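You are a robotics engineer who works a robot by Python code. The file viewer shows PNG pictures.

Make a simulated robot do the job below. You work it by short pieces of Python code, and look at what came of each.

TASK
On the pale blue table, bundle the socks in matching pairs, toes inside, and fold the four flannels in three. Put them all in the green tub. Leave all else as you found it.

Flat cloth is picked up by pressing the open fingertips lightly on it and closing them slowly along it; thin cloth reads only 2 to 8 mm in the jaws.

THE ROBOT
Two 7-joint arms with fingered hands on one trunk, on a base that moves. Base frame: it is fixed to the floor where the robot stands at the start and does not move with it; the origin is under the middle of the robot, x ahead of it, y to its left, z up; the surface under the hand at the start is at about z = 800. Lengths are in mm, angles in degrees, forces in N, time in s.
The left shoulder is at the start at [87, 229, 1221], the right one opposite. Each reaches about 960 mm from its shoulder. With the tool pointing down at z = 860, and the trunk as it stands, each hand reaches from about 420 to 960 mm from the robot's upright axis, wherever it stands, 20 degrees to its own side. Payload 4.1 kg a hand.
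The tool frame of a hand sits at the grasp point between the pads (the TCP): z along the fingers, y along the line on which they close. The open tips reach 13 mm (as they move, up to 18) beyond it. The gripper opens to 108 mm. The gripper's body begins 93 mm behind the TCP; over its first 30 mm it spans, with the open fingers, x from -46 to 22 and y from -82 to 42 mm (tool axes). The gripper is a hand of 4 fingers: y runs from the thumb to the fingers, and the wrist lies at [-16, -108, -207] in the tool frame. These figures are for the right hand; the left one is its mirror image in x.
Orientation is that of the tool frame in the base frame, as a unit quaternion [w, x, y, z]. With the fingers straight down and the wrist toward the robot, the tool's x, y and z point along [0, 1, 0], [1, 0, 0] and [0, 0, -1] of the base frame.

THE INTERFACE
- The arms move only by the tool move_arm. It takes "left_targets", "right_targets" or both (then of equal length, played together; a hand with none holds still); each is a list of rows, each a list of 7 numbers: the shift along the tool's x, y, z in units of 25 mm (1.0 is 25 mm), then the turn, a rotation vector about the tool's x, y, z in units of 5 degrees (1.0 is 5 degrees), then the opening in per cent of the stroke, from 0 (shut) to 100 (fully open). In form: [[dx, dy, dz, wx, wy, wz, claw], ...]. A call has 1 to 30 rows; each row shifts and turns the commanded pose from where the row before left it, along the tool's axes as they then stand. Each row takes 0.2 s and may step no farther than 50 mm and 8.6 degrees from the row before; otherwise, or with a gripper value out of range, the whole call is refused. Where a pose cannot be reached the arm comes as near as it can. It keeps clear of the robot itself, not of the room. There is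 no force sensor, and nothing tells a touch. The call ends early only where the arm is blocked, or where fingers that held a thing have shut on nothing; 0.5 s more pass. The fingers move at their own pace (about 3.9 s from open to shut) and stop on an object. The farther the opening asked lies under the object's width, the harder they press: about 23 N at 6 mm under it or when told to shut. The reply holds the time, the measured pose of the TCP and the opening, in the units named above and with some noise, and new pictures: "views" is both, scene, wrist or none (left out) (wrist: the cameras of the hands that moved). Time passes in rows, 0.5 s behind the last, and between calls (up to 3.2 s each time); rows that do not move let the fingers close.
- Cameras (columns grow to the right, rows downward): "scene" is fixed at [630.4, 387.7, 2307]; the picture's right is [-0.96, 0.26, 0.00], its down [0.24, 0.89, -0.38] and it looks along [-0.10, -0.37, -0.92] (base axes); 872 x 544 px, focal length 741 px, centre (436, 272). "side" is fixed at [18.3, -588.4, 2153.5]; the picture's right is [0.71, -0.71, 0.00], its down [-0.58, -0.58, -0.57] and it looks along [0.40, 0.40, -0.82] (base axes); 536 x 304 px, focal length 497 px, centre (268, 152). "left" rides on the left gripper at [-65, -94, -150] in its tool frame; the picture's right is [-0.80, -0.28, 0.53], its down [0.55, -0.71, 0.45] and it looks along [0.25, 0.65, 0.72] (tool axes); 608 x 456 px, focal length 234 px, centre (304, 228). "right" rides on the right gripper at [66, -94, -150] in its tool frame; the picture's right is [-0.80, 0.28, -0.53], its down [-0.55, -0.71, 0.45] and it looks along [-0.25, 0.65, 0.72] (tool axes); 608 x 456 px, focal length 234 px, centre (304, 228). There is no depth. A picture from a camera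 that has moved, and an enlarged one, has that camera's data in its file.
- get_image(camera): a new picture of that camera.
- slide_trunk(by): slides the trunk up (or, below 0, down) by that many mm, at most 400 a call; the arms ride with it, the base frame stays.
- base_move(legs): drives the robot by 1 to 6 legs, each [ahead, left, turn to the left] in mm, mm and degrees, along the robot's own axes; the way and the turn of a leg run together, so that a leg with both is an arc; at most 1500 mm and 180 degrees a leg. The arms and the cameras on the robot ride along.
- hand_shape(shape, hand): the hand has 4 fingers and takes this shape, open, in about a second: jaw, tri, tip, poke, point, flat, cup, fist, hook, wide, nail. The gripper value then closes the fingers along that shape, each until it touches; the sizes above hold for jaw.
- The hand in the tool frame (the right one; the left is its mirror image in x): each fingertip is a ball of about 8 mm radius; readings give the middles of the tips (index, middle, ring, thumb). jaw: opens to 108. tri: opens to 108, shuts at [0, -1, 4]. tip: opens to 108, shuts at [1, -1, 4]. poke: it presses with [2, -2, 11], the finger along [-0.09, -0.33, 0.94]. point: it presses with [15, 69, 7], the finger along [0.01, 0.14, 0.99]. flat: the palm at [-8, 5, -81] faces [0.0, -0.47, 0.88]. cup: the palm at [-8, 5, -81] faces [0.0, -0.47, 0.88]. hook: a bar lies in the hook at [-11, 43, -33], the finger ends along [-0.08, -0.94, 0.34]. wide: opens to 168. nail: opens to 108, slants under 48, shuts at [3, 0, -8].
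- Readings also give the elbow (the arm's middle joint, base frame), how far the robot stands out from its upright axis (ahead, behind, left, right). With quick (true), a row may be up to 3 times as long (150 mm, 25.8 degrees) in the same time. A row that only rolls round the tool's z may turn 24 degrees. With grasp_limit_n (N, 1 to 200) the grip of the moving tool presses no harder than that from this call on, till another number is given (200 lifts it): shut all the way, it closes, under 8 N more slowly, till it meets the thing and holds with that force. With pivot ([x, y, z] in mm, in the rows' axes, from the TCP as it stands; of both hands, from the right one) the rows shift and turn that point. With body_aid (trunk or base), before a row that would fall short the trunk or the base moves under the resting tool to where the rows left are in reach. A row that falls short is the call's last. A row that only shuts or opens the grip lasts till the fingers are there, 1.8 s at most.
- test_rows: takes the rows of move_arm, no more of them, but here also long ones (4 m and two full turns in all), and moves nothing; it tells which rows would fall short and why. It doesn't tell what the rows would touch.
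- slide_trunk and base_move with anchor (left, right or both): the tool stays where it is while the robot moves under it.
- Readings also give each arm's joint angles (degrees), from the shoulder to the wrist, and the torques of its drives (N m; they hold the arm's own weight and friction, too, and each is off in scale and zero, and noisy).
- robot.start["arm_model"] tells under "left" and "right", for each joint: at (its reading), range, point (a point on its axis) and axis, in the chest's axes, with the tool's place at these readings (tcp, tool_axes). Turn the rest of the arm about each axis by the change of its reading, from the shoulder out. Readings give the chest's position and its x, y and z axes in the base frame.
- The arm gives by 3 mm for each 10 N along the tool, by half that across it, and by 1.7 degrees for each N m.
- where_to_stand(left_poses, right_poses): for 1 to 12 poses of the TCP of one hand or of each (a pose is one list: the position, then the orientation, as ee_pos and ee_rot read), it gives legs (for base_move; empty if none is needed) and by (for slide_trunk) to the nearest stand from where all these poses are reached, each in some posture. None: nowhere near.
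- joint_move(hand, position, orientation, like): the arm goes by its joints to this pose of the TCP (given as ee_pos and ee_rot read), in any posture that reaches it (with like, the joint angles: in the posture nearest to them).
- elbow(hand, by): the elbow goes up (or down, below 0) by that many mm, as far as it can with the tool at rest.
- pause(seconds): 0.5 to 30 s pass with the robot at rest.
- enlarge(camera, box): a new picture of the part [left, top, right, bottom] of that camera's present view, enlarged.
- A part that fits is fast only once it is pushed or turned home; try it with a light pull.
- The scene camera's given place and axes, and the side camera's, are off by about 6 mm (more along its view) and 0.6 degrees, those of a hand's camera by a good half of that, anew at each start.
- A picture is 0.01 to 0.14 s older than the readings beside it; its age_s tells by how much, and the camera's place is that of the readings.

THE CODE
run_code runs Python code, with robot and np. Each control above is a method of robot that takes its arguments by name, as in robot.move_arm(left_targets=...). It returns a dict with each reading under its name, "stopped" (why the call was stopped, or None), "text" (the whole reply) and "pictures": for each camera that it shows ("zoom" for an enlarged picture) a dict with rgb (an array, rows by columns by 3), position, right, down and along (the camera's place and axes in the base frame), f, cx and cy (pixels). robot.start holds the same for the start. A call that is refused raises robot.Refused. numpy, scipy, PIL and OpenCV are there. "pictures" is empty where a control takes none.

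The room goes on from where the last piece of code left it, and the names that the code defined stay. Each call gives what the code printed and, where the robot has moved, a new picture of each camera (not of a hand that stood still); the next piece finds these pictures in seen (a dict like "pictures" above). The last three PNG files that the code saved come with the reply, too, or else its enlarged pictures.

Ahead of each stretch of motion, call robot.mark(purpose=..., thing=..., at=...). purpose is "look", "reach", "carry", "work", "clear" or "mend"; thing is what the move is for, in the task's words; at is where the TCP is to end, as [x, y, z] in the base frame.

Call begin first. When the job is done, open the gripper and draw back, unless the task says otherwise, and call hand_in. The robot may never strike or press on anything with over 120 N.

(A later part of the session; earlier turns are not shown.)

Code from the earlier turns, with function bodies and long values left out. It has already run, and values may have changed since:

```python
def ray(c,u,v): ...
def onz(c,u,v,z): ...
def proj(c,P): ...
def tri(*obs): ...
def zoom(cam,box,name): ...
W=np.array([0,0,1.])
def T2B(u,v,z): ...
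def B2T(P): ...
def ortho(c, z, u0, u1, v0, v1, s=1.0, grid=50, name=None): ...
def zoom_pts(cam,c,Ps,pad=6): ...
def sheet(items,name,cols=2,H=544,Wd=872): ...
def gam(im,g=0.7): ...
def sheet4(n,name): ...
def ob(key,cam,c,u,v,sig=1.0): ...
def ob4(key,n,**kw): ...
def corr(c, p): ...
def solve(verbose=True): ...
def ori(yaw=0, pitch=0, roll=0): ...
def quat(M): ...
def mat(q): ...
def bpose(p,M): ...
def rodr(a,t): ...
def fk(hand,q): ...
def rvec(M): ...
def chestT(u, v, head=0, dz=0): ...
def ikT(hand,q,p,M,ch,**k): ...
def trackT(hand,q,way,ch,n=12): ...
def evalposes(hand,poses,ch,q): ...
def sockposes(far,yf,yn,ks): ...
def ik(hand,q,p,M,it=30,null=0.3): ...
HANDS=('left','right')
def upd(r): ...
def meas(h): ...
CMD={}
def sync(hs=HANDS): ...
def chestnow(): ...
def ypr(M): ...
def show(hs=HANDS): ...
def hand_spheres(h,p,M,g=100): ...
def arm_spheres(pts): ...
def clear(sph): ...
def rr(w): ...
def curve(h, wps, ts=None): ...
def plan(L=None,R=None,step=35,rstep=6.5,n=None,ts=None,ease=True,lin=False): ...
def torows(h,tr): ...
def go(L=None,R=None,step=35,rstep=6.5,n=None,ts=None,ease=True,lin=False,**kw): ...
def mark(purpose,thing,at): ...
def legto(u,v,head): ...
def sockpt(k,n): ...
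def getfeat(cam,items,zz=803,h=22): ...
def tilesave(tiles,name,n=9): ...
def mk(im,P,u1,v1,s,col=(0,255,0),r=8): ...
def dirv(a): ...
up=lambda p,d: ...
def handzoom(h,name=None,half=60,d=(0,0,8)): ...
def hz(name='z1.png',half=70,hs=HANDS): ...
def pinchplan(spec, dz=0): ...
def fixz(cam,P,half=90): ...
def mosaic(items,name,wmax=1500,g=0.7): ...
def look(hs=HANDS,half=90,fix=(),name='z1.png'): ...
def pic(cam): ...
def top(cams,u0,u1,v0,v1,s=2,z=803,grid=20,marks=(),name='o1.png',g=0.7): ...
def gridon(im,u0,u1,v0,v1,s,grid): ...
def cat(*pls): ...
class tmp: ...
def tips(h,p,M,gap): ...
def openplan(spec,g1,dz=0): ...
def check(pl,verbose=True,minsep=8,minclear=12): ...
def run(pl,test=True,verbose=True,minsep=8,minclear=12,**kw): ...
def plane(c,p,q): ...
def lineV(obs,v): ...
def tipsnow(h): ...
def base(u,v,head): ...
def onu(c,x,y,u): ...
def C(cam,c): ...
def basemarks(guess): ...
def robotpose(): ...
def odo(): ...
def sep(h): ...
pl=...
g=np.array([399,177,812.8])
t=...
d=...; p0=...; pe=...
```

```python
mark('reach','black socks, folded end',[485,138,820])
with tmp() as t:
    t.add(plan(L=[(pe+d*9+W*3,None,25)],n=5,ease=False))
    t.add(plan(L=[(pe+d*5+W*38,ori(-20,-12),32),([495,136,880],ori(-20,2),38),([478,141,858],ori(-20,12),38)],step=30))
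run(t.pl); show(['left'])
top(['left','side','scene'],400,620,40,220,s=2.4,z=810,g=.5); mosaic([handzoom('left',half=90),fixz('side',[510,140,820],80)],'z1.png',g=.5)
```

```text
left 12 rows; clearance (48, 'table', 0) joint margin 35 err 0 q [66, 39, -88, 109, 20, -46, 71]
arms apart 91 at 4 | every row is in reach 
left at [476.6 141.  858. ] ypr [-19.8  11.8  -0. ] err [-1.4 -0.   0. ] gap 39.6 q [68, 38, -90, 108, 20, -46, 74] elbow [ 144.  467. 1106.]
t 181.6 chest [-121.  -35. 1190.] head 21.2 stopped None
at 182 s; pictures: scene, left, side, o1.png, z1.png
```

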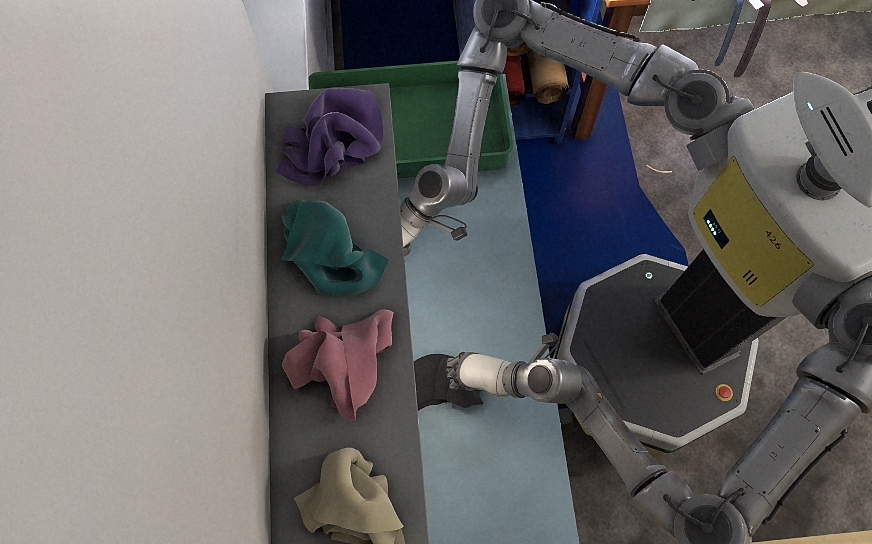

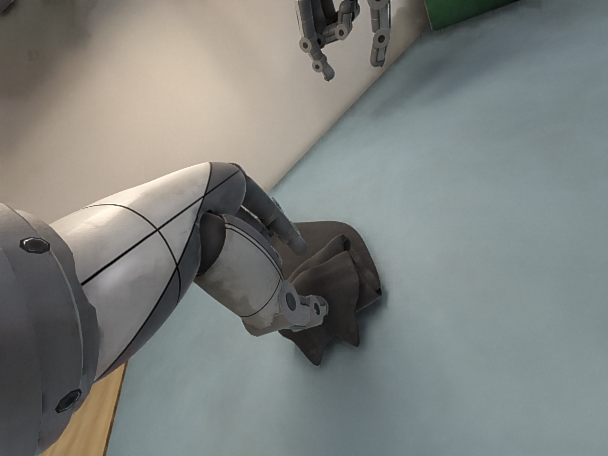

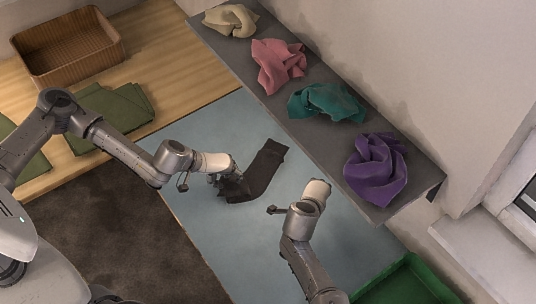

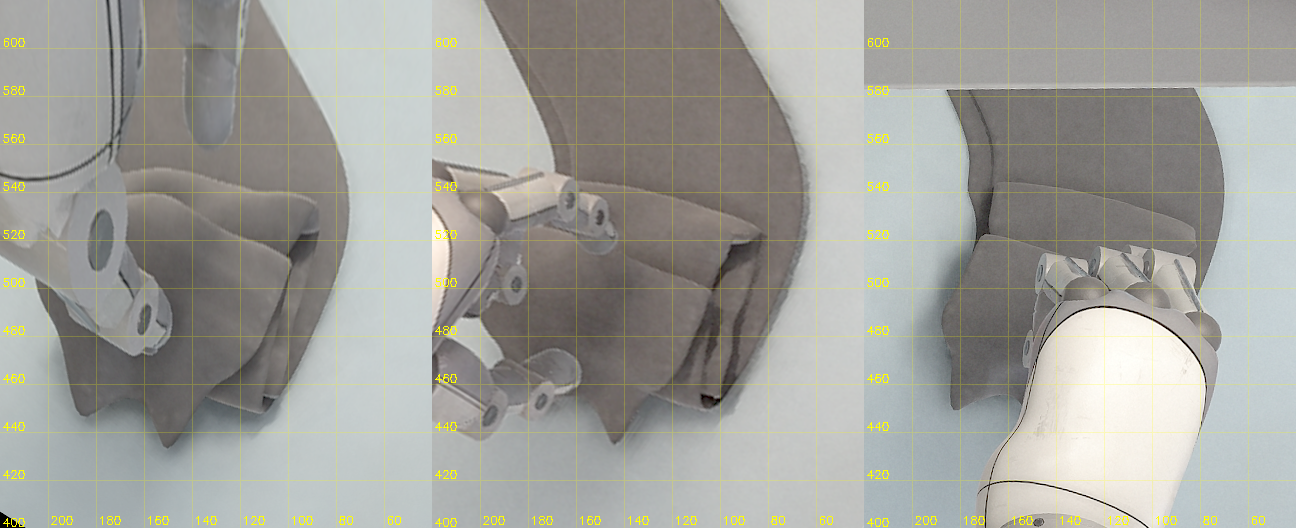

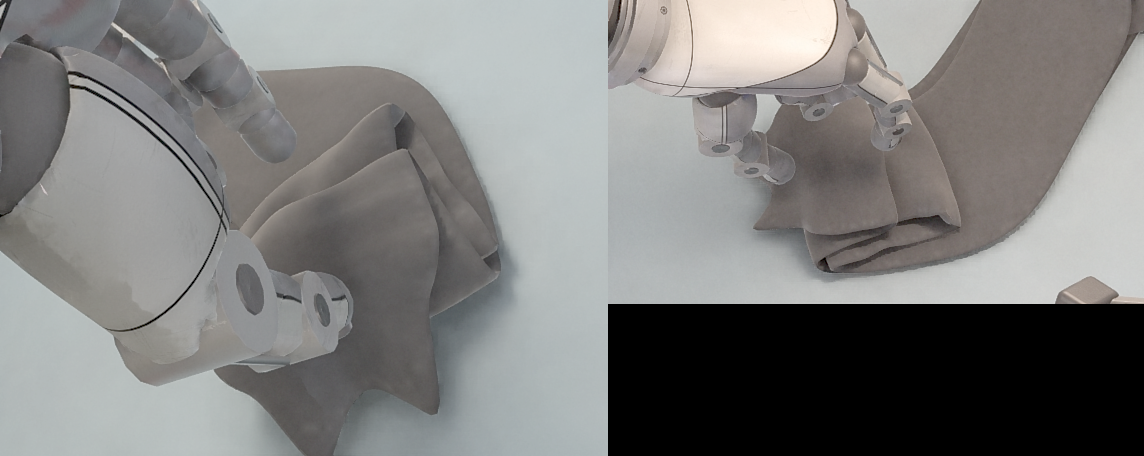

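```python
def thumbpose(h,tp,M,g):
    gap=max(g*1.08,2); t=tips(h,[0,0,0],M,gap)[1]; return (np.array(tp,float)-t,M,g)
def indexpose(h,tp,M,g):
    gap=max(g*1.08,2); t=tips(h,[0,0,0],M,gap)[0]; return (np.array(tp,float)-t,M,g)
M=ori(-17,22); mark('work','lower black toe',[471,157,838])
with tmp() as t:
    t.add(plan(L=[thumbpose('left',[428,173,835],M,50),thumbpose('left',[428,173,810],M,50)],step=14))
    tr=[thumbpose('left',p,M,g) for p,g in [([436,171,810],45),([444,168.5,810],40),([451,166.5,811],35),([456,165,815],30),([459,164,820],25),([461,163.5,825],20),([463,163,829],15),([465,162.5,832],10),([467,162,833],0),([467,162,833],0)]]
    t.add({'left':tr})
run(t.pl); show(['left']); print(sep('left')); mosaic([handzoom('left',half=90),fixz('side',[490,150,820],80),zoom_pts('right',pic('right'),[T2B(520+x,140+y,830) for x in(-60,60) for y in(-60,60)])],'z1.png',g=.5,wmax=1800)
```

```text
left 16 rows; clearance (43, 'table', 7) joint margin 33 err 0 q [53, 40, -81, 107, 1, -43, 75]
arms apart 186 at 0 | every row is in reach 
left at [472.8 161.3 839. ] ypr [-16.8  21.8  -0.1] err [-1.3  0.6 -0.2] gap 0.0 q [57, 40, -85, 107, -1, -43, 80] elbow [  98.  481. 1043.]
t 185.3 chest [-122.  -35. 1189.] head 21.2 stopped None
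13.2
at 185 s; pictures: scene, left, side, z1.png
```

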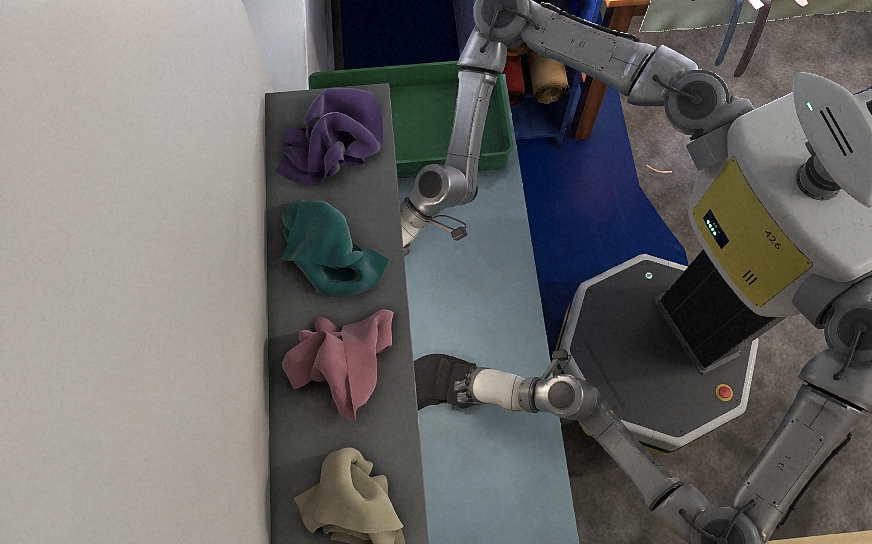

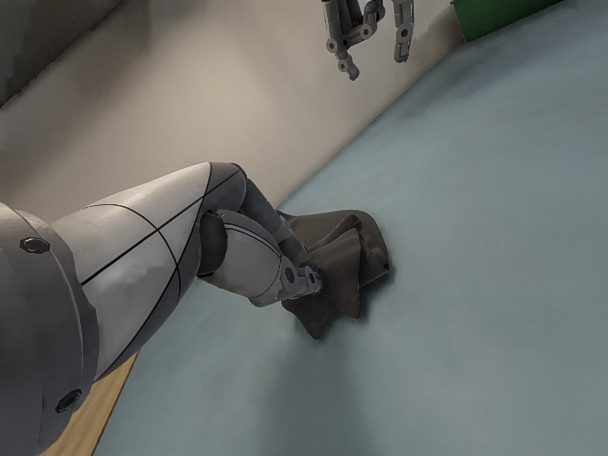

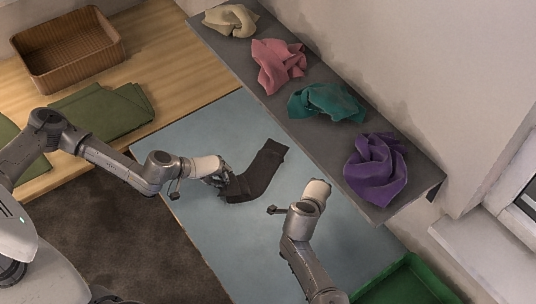

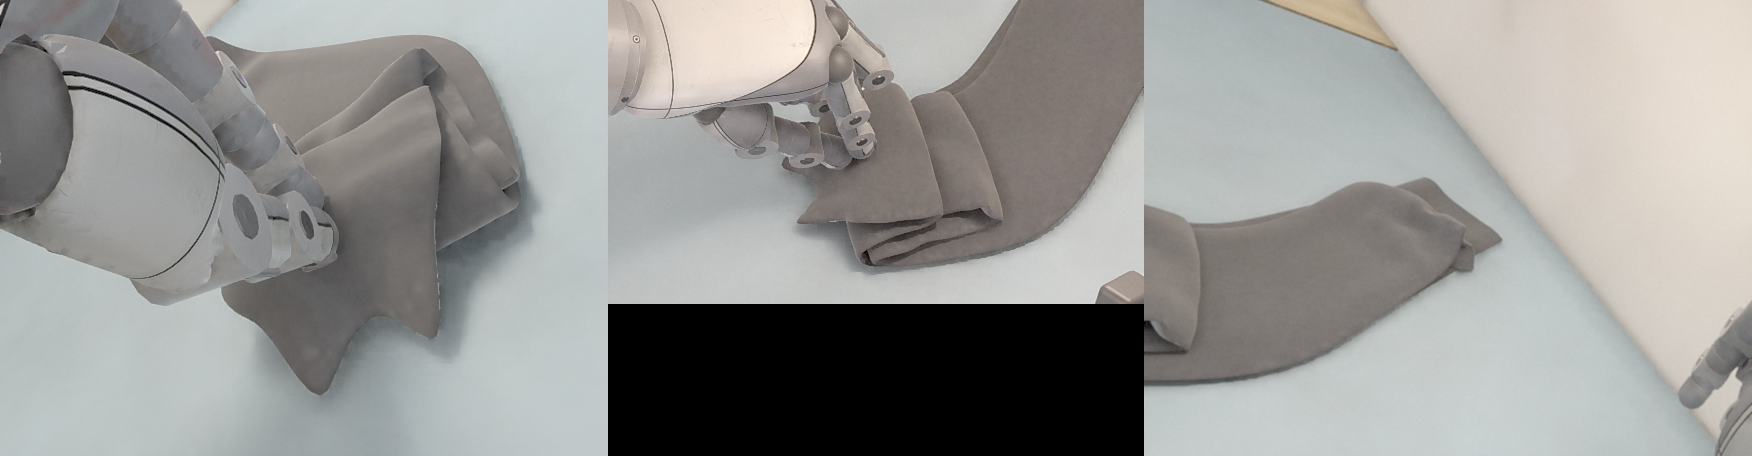

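```python
d=dirv(-20); p0=np.array([474,160,832.]); mark('mend','lower black toe',p0+d*55)
go(L=[(p0,ori(-17,18)),(p0+d*25+W*1,ori(-18,10)),(p0+d*55+W*3,ori(-20,2))],ts=[1.5,2,2],n=10); show(['left'])
mosaic([handzoom('left',half=90),fixz('side',[510,140,820],80),zoom_pts('right',pic('right'),[T2B(520+x,140+y,830) for x in(-60,60) for y in(-60,60)])],'z1.png',g=.5,wmax=1800)
```

```text
left 10 rows; clearance (58, 'table', 2) joint margin 37 err 0 q [76, 32, -94, 95, 42, -41, 62]
arms apart 150 at 9 | every row is in reach 
left at [524.1 142.1 835.4] ypr [-20.    1.8  -0. ] err [-1.6  0.9  0.4] gap 0.0 q [79, 32, -97, 95, 42, -40, 65] elbow [ 195.  421. 1151.]
t 187.8 chest [-121.  -35. 1188.] head 21.2 stopped None
at 188 s; pictures: scene, left, side, z1.png
```

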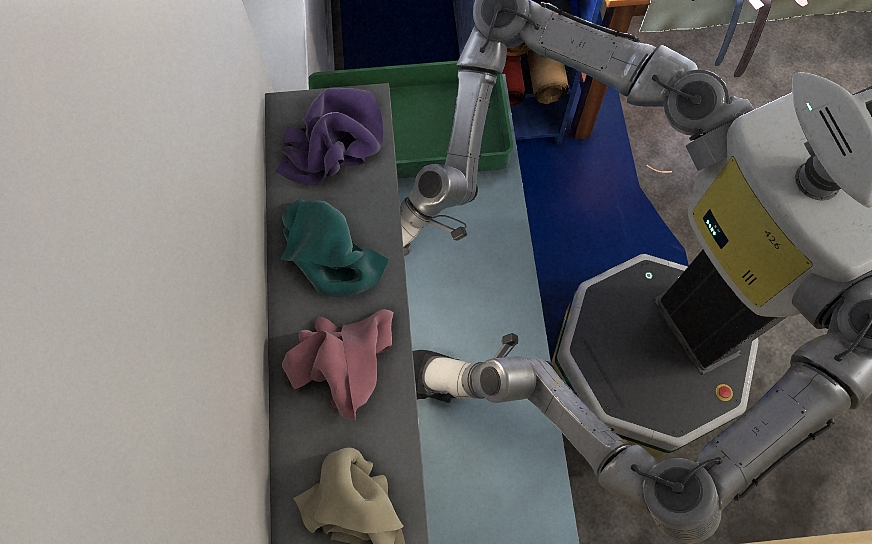

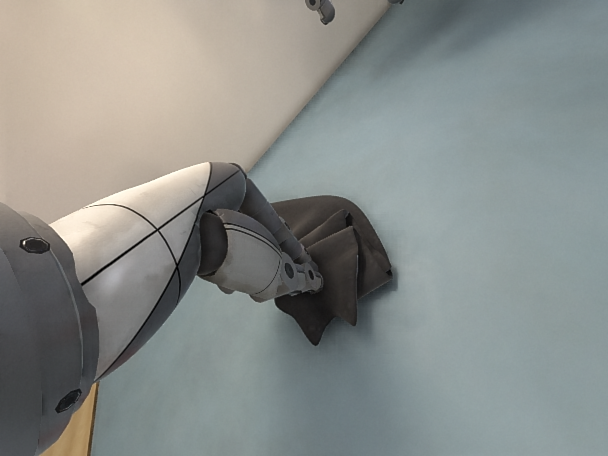

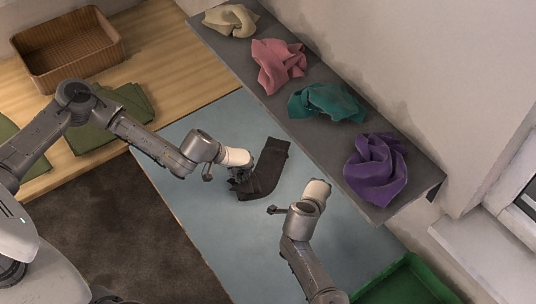

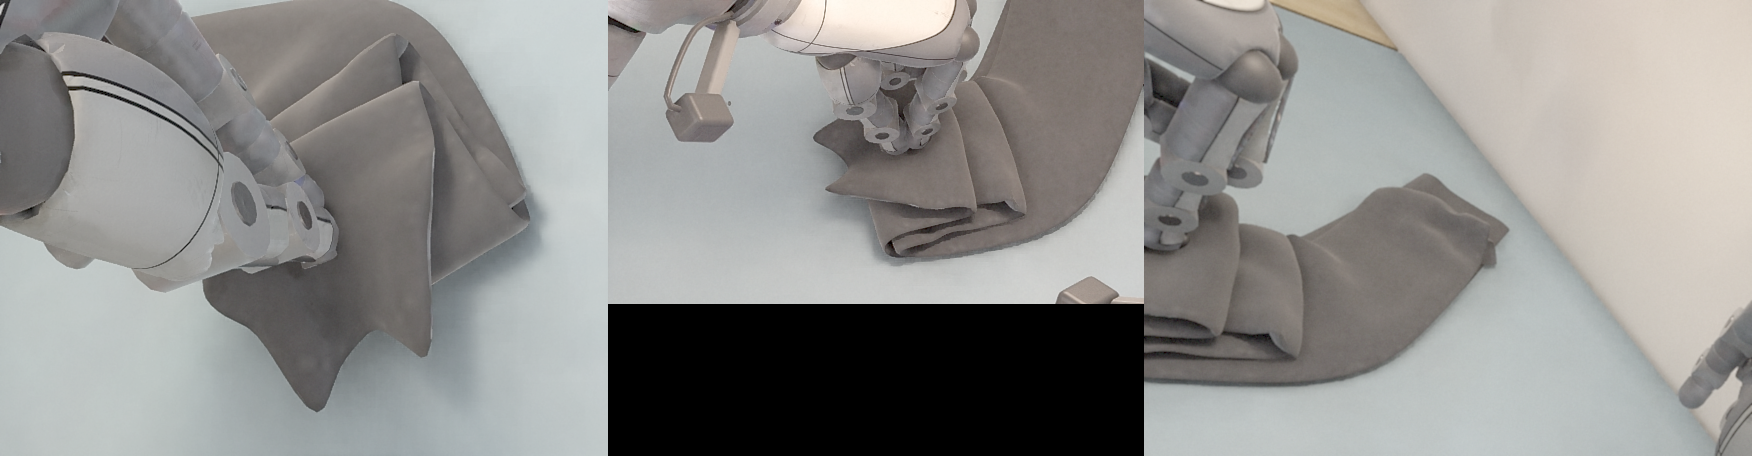

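```python
p1=CMD['left'][0].copy()
with tmp() as t:
    t.add(plan(L=[(p1-d*50-W*2,ori(-20,6))],step=14))
    t.add(plan(L=[(p1-d*50+W*35,ori(-20,4),40),([400,240,905],ori(-25,3),42)],step=30))
run(t.pl); show(['left'])
top(['left','side','scene','right'],380,780,30,260,s=1.8,z=806,g=.5); mosaic([fixz('side',[560,140,820],130),zoom_pts('right',pic('right'),[T2B(600+x,140+y,830) for x in(-130,130) for y in(-60,60)])],'z1.png',g=.5)
```

```text
left 13 rows; clearance (60, 'table', 3) joint margin 21 err 0 q [76, 59, -93, 123, 41, -40, 58]
arms apart 154 at 0 | every row is in reach 
left at [397.8 240.  905.6] ypr [-24.7   3.2  -0. ] err [-2.2 -0.   0.6] gap 43.0 q [79, 58, -97, 123, 38, -39, 63] elbow [  78.  536. 1214.]
t 190.9 chest [-122.  -34. 1190.] head 21.2 stopped None
at 191 s; pictures: scene, left, side, o1.png, z1.png
```

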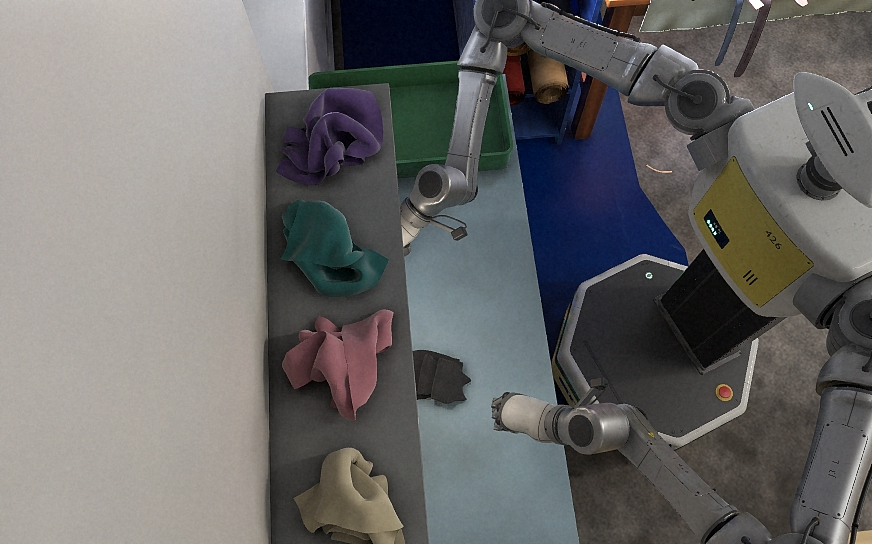

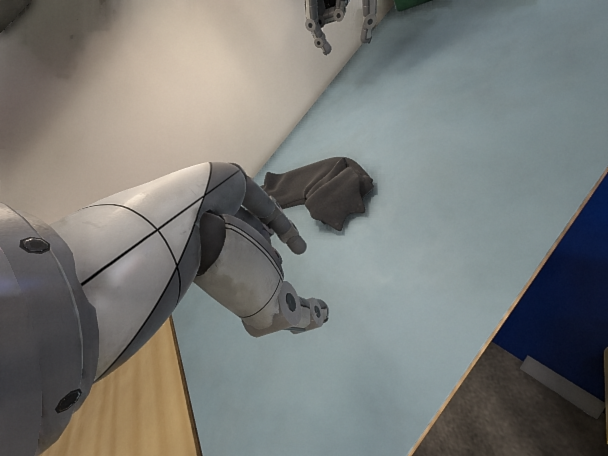

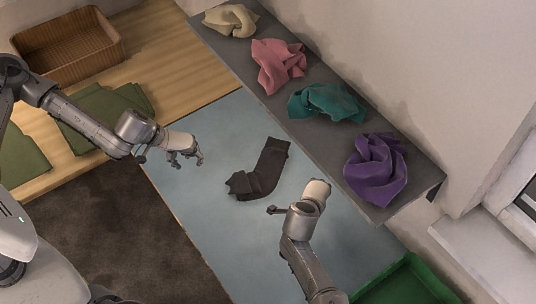

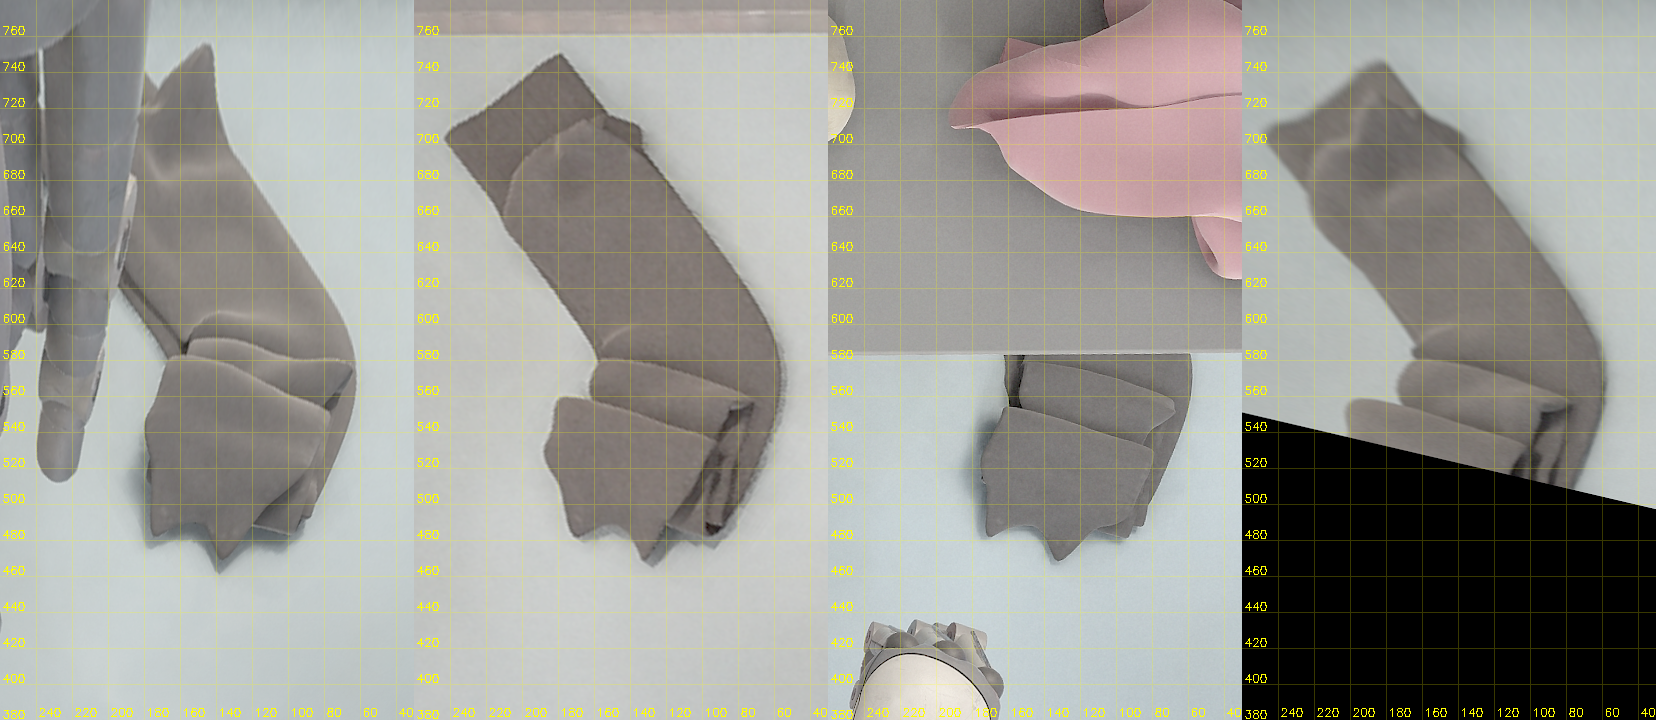

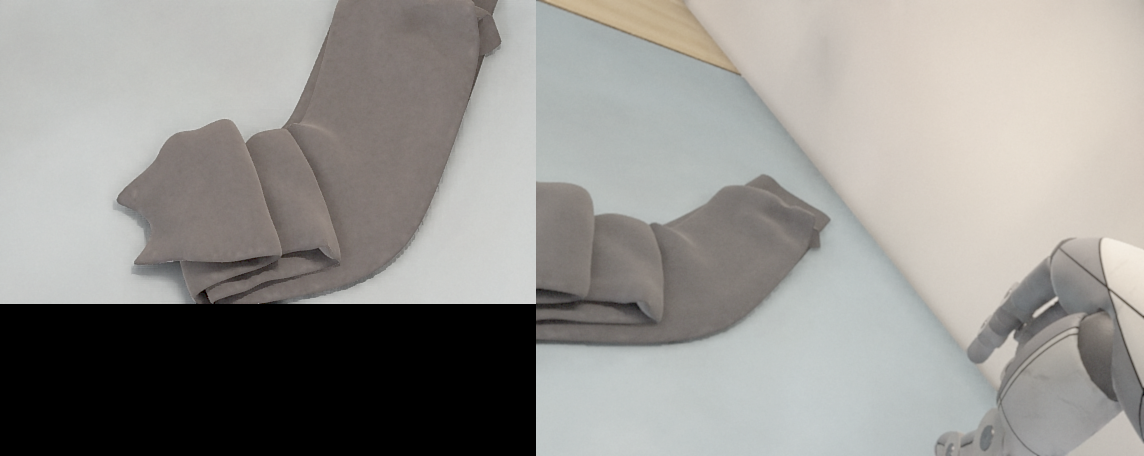

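```python
M=ori(-17,19); d=dirv(-17); t0_=np.array([455,143,809.5]); mark('reach','black socks, folded end',[512,125,818])
with tmp() as t:
    t.add(plan(L=[thumbpose('left',t0_+[-8,15,40],ori(-19,14),56),thumbpose('left',t0_+[0,0,14],M,56),thumbpose('left',t0_,M,56)],step=25,ts=[4,2,2],n=9))
    t.add({'left':[thumbpose('left',t0_+d*53*s+W*1.5*s,M,(56*(1-s) if s<.85 else 0)) for s in list(np.linspace(1/12,1,12))+[1]]})
run(t.pl); show(['left']); print(sep('left')); mosaic([handzoom('left',half=90),fixz('side',[540,125,820],80)],'z1.png',g=.5)
```

```text
left 22 rows; clearance (42, 'table', 18) joint margin 23 err 0 q [56, 31, -82, 97, 6, -43, 72]
arms apart 177 at 5 | every row is in reach 
left at [511.2 126.2 817.8] ypr [-16.9  19.    0. ] err [-1.9  0.1  1. ] gap 12.6 q [60, 32, -87, 98, 5, -42, 78] elbow [ 139.  439. 1040.]
t 195.7 chest [-122.  -35. 1190.] head 21.2 stopped None
19.1
at 196 s; pictures: scene, left, side, z1.png
```

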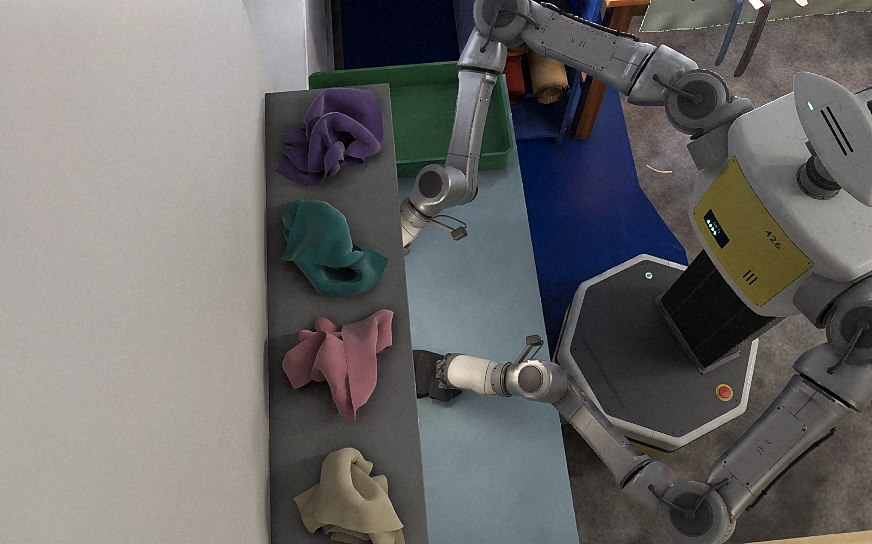

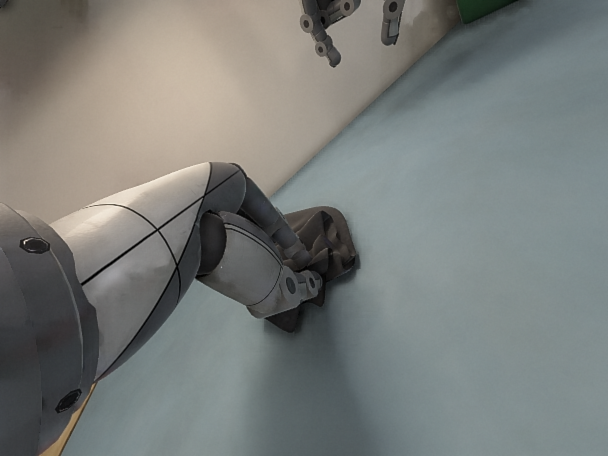

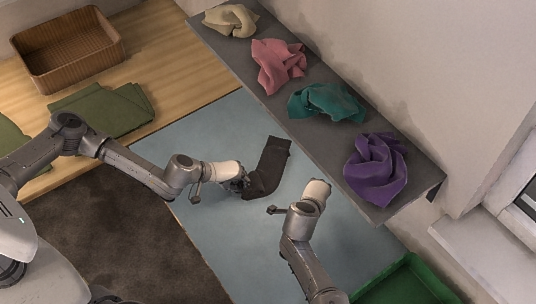

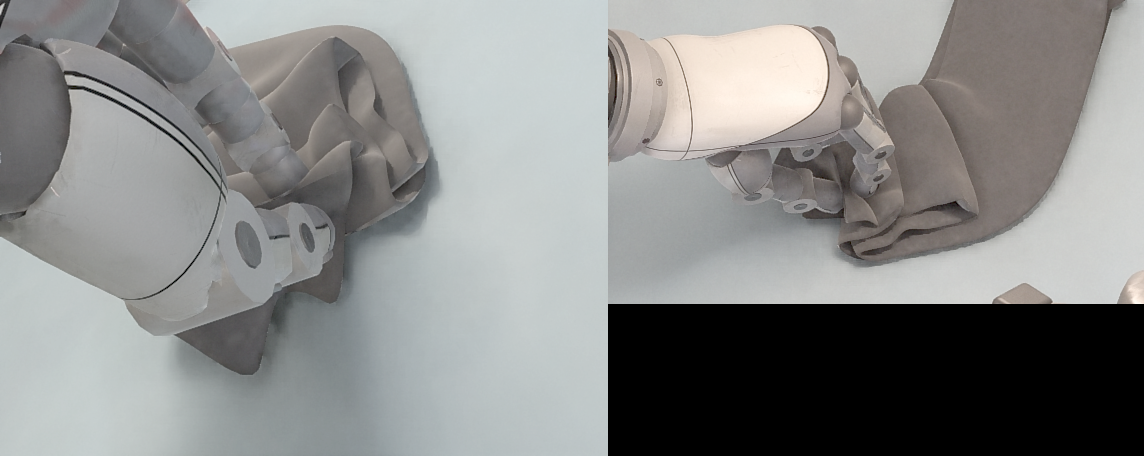

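```python
mark('work','black socks, second fold',[618,150,840])
go(L=[([519,125,838],ori(-13,16)),([534,124,857],ori(-8,10))],step=14); show(['left']); print(sep('left'))
mosaic([handzoom('left',half=90),fixz('side',[550,125,830],80),zoom_pts('right',pic('right'),[T2B(600+x,140+y,830) for x in(-100,100) for y in(-60,60)])],'z1.png',g=.5,wmax=1800)
```

```text
left 5 rows; clearance (48, 'table', 0) joint margin 45 err 0 q [69, 29, -86, 98, 24, -54, 77]
arms apart 116 at 4 | every row is in reach 
left at [532.3 124.7 857.1] ypr [-7.6  9.9 -0.1] err [-1.7  0.7  0.1] gap 9.2 q [71, 29, -88, 98, 24, -55, 79] elbow [ 184.  416. 1097.]
t 197.2 chest [-121.  -35. 1188.] head 21.2 stopped None
18.0
at 197 s; pictures: scene, left, side, z1.png
```

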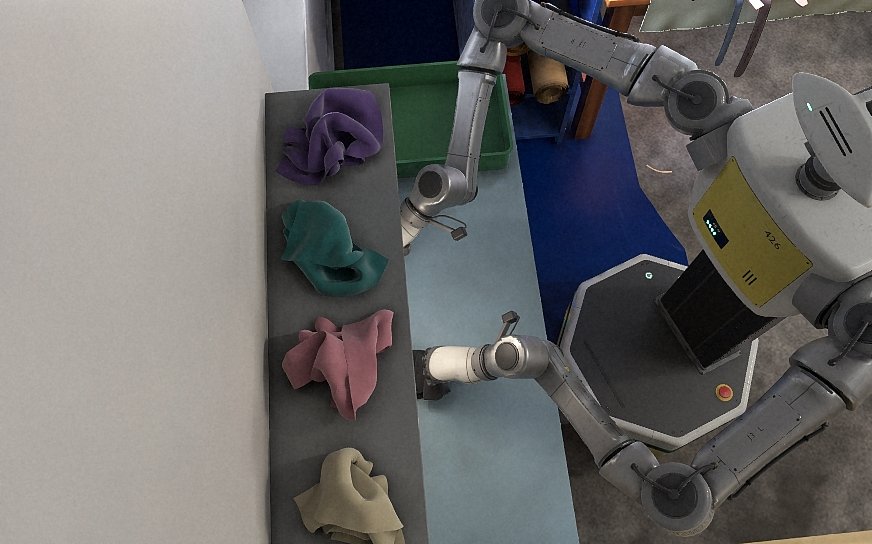

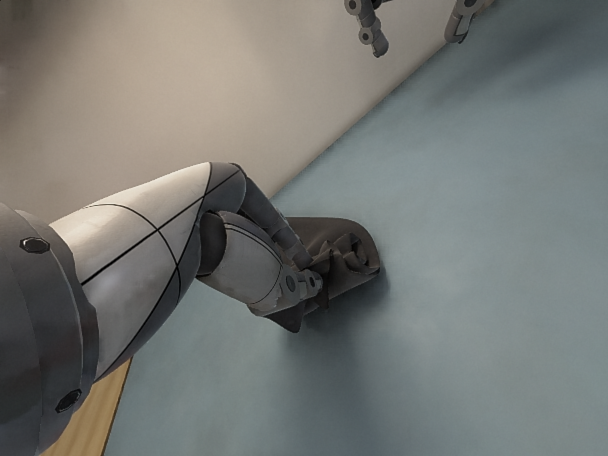

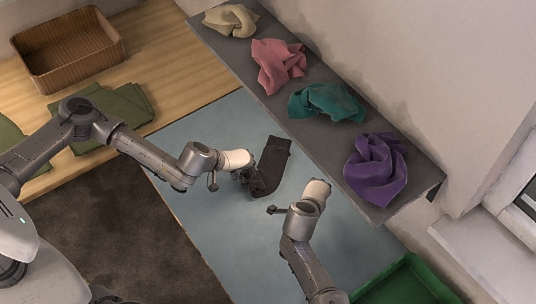

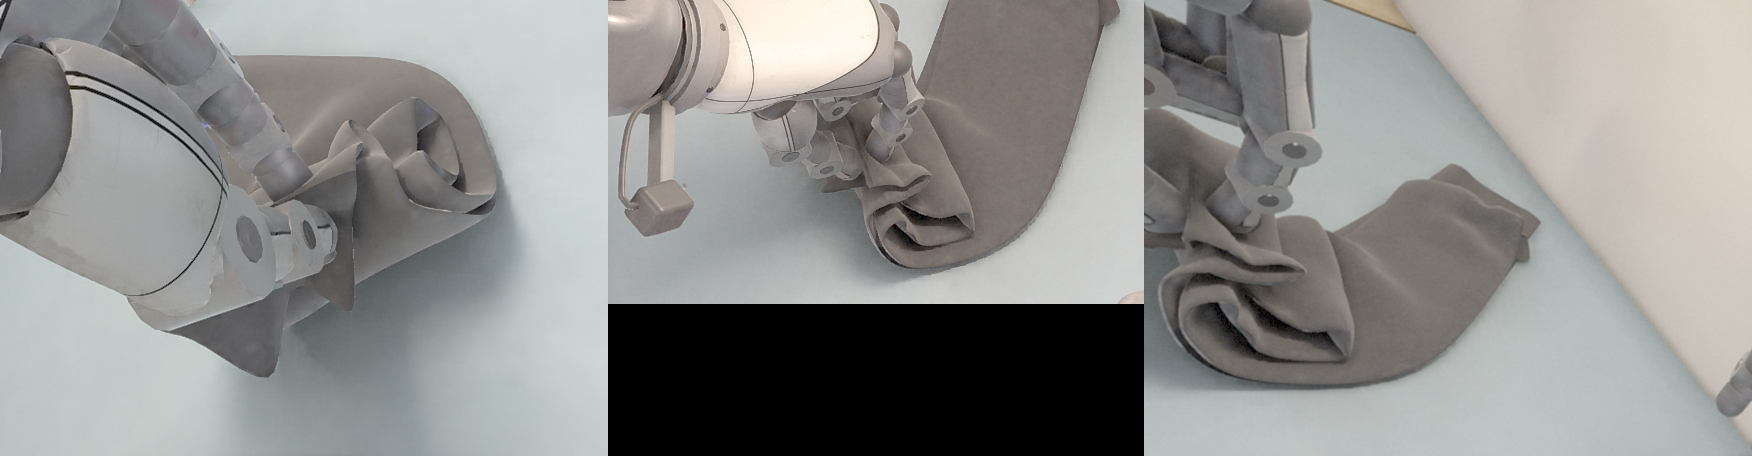

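```python
pe=np.array([622,153,840.])
go(L=[([556,124,872],ori(2,3)),([582,130,875],ori(14,-5)),([606,142,862],ori(25,-12)),(pe,ori(32,-16))],step=16); show(['left']); print(sep('left'))
mosaic([handzoom('left',half=90),fixz('side',[610,145,830],90),zoom_pts('right',pic('right'),[T2B(620+x,150+y,830) for x in(-100,100) for y in(-60,60)])],'z1.png',g=.5,wmax=1800)
```

```text
left 10 rows; clearance (44, 'shelf', 7) joint margin 28 err 0 q [81, 5, -80, 45, 65, -70, 72]
arms apart 67 at 3 | every row is in reach 
left at [620.1 153.5 839.8] ypr [ 32.3 -15.9   0.1] err [-1.9  0.5 -0.2] gap 8.2 q [81, 4, -80, 46, 64, -71, 74] elbow [ 251.  250. 1121.]
t 199.8 chest [-121.  -35. 1189.] head 21.2 stopped None
18.1
at 200 s; pictures: scene, left, side, z1.png
```

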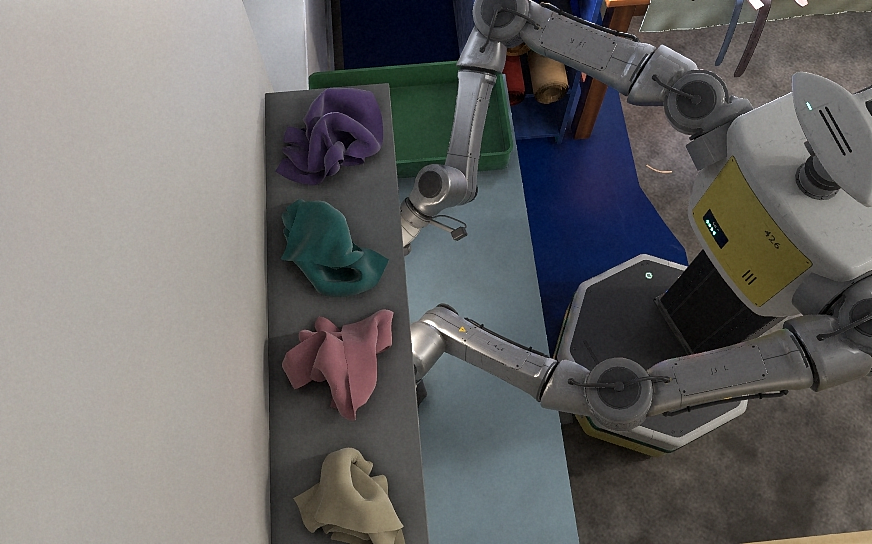

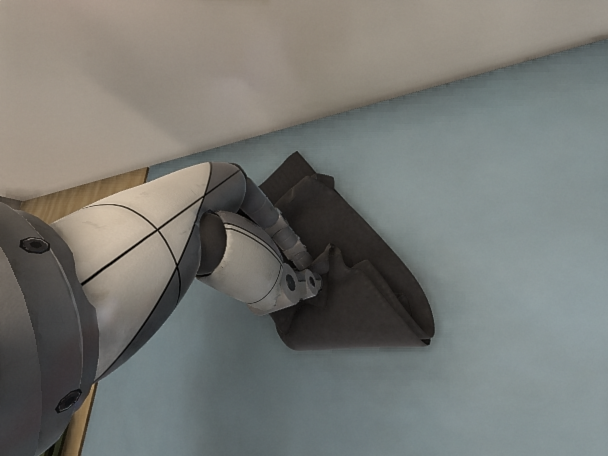

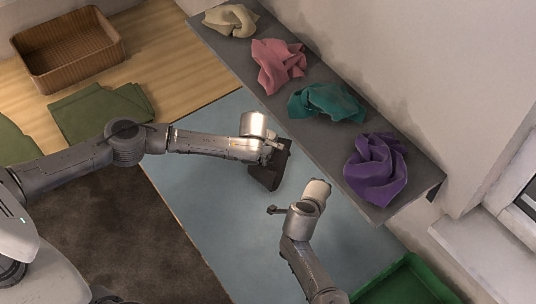

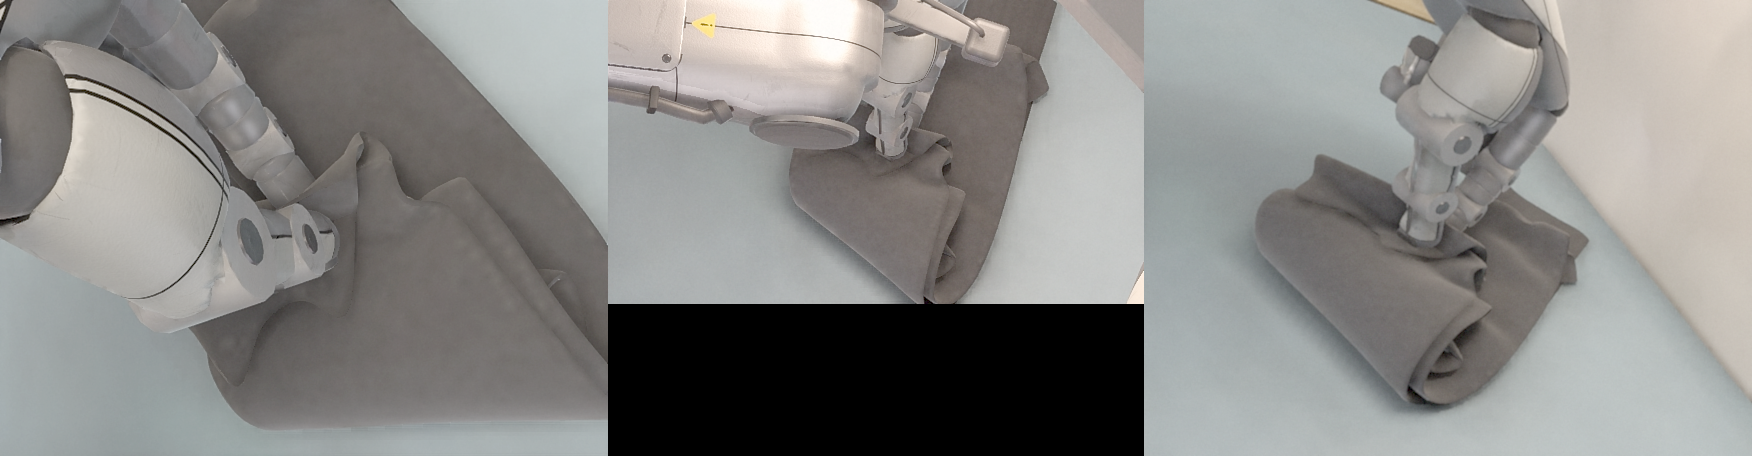

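```python
d=dirv(36); pe=np.array([632,160,835.])
with tmp() as t:
    t.add(plan(L=[(pe,ori(34,-16))],n=3))
    t.add(plan(L=[(pe+d*9+W*3,ori(34,-13),25)],n=5,ease=False))
    t.add(plan(L=[(pe+d*5+W*35,ori(30,-3),35),([605,135,885],ori(20,12),44),([582,124,870],ori(15,20),44)],step=25))
mark('reach','black socks, heel end',[590,125,822])
run(t.pl); show(['left'])
top(['left','side','right'],530,780,40,270,s=2.2,z=806,g=.5)
mosaic([handzoom('left',half=90,d=(0,20,40)),fixz('side',[630,155,830],100),zoom_pts('right',pic('right'),[T2B(630+x,160+y,830) for x in(-100,100) for y in(-60,60)])],'z1.png',g=.5,wmax=1800)
```

```text
left 16 rows; clearance (44, 'shelf', 9) joint margin 24 err 0 q [74, 21, -92, 89, 14, -71, 102]
arms apart 50 at 13 | every row is in reach 
left at [580.5 125.  870.4] ypr [15.1 19.8  0.1] err [-1.5  1.   0.4] gap 46.6 q [75, 20, -94, 89, 15, -71, 104] elbow [ 218.  358. 1106.]
t 203.8 chest [-121.  -35. 1189.] head 21.2 stopped None
at 204 s; pictures: scene, left, side, o1.png, z1.png
```

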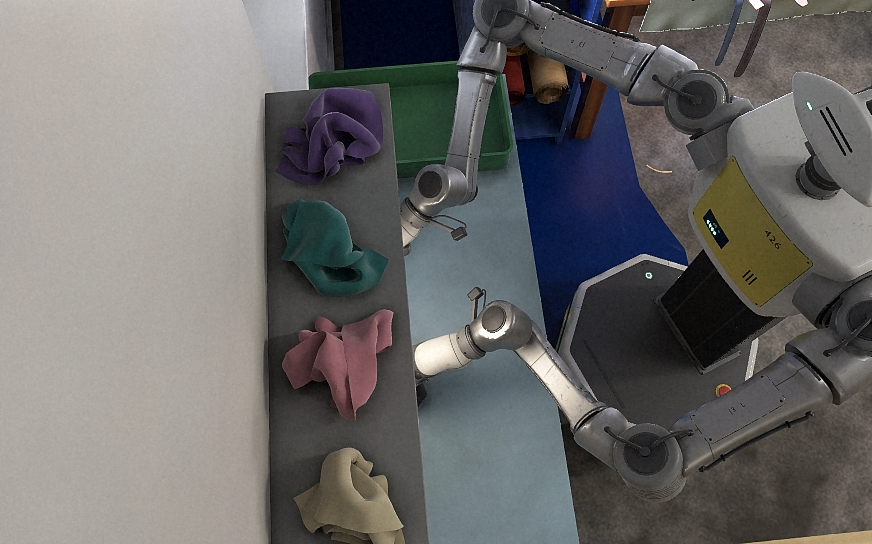

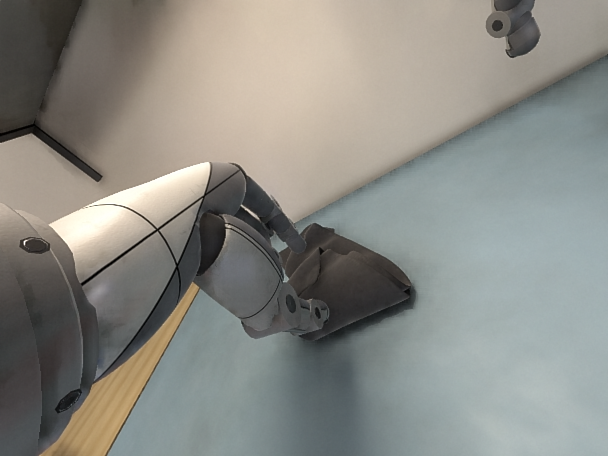

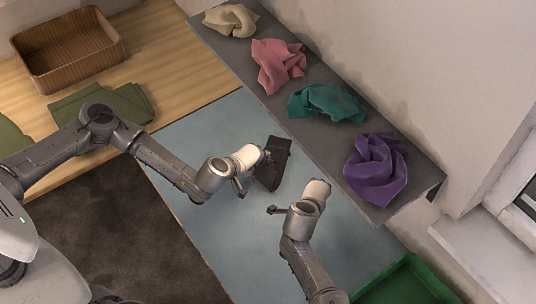

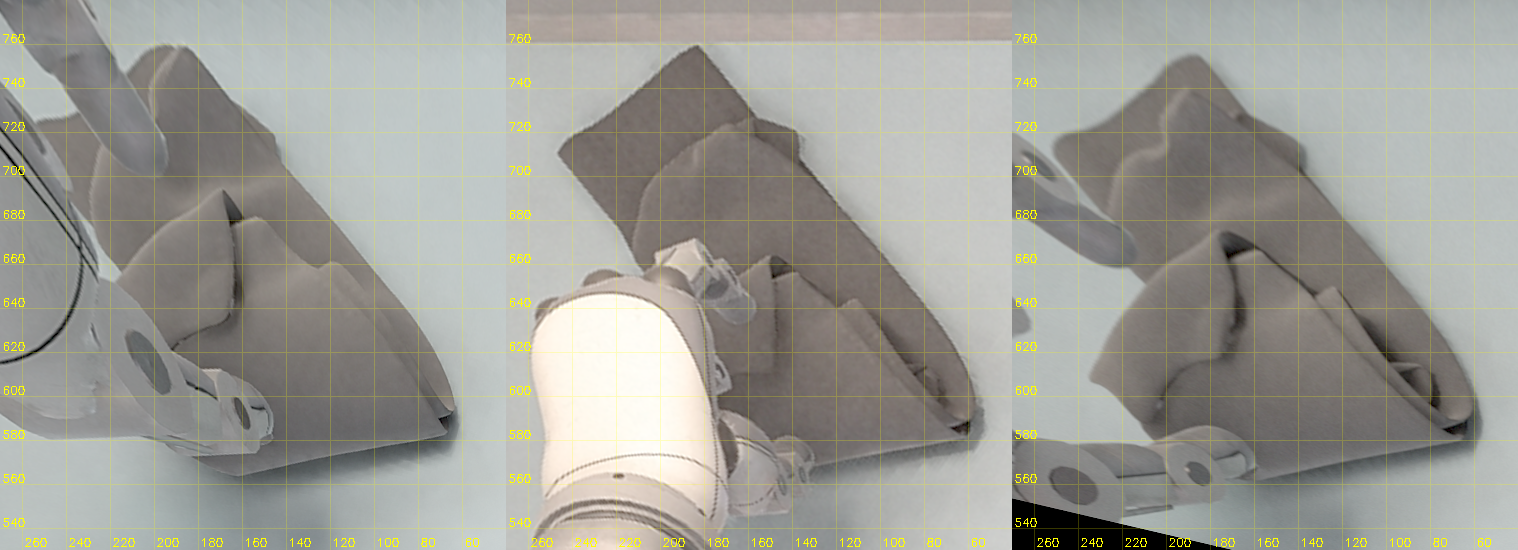

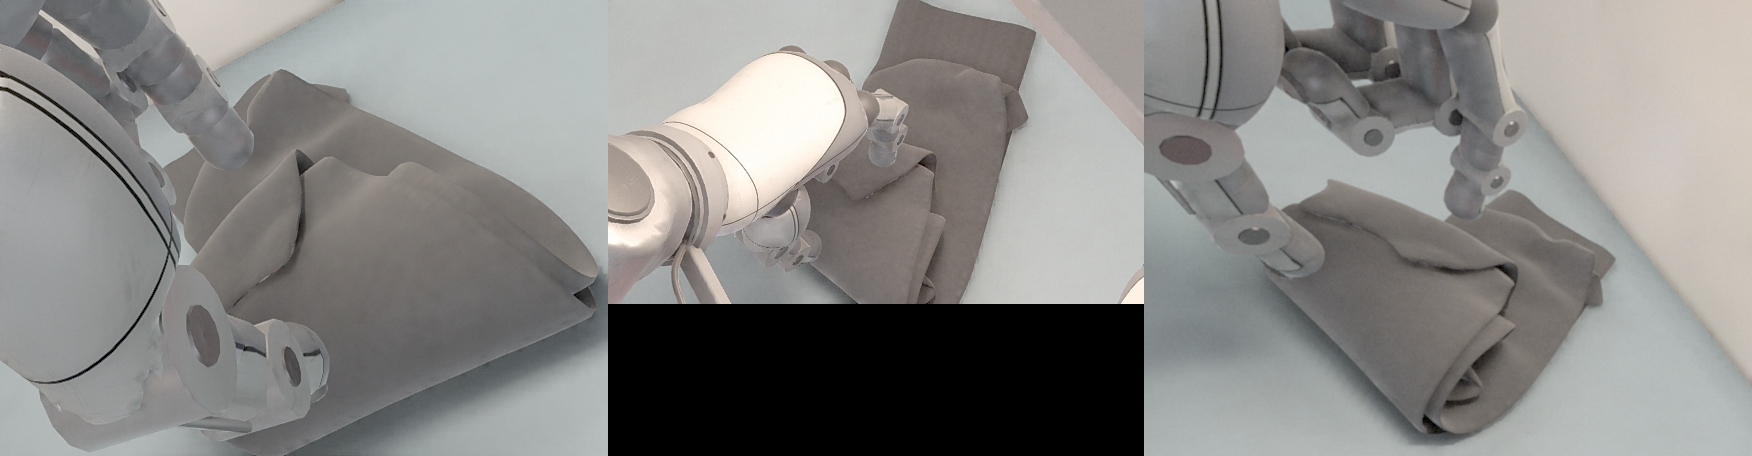

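```python
M=ori(18,22); d=dirv(18); t0_=np.array([559,116,809.5])
with tmp() as t:
    t.add(plan(L=[thumbpose('left',t0_+[-3,0,14],M,44),thumbpose('left',t0_,M,44)],ts=[3,2],n=6))
    t.add({'left':[thumbpose('left',t0_+d*31*s+W*4*s,M,(44*(1-s) if s<.82 else 0)) for s in list(np.linspace(1/9,1,9))+[1]]})
run(t.pl); show(['left']); print(sep('left')); a=handzoom('left',half=90)
if sep('left')>15.5:
    mark('work','black socks, last fold',[686,203,850])
    go(L=[([603,132,850],ori(22,19)),([620,146,874],ori(27,14)),([644,166,882],ori(33,8))],step=14); show(['left']); print(sep('left'))
mosaic([a,handzoom('left',half=90),fixz('side',[650,170,830],100),zoom_pts('right',pic('right'),[T2B(650+x,170+y,830) for x in(-100,100) for y in(-60,60)])],'z1.png',g=.5,wmax=1250)
```

```text
left 16 rows; clearance (43, 'table', 12) joint margin 38 err 0 q [66, 15, -88, 78, 5, -69, 101]
arms apart 56 at 0 | every row is in reach 
left at [593.4 129.1 820.1] ypr [18.2 22.1 -0. ] err [-1.7  0.4  0.4] gap 18.2 q [72, 16, -97, 79, 10, -69, 108] elbow [ 216.  335. 1072.]
t 207.5 chest [-122.  -35. 1188.] head 21.2 stopped None
28.1
left 9 rows; clearance (49, 'table', 0) joint margin 34 err 0 q [78, 11, -83, 64, 35, -73, 94]
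arms apart 54 at 3 | every row is in reach 
left at [642.8 166.7 882.5] ypr [33.1  8.1 -0.2] err [-1.2  0.7  0.5] gap 13.3 q [80, 11, -86, 65, 37, -73, 96] elbow [ 244.  295. 1121.]
t 209.9 chest [-121.  -35. 1189.] head 21.2 stopped None
26.6
at 210 s; pictures: scene, left, side, z1.png
```

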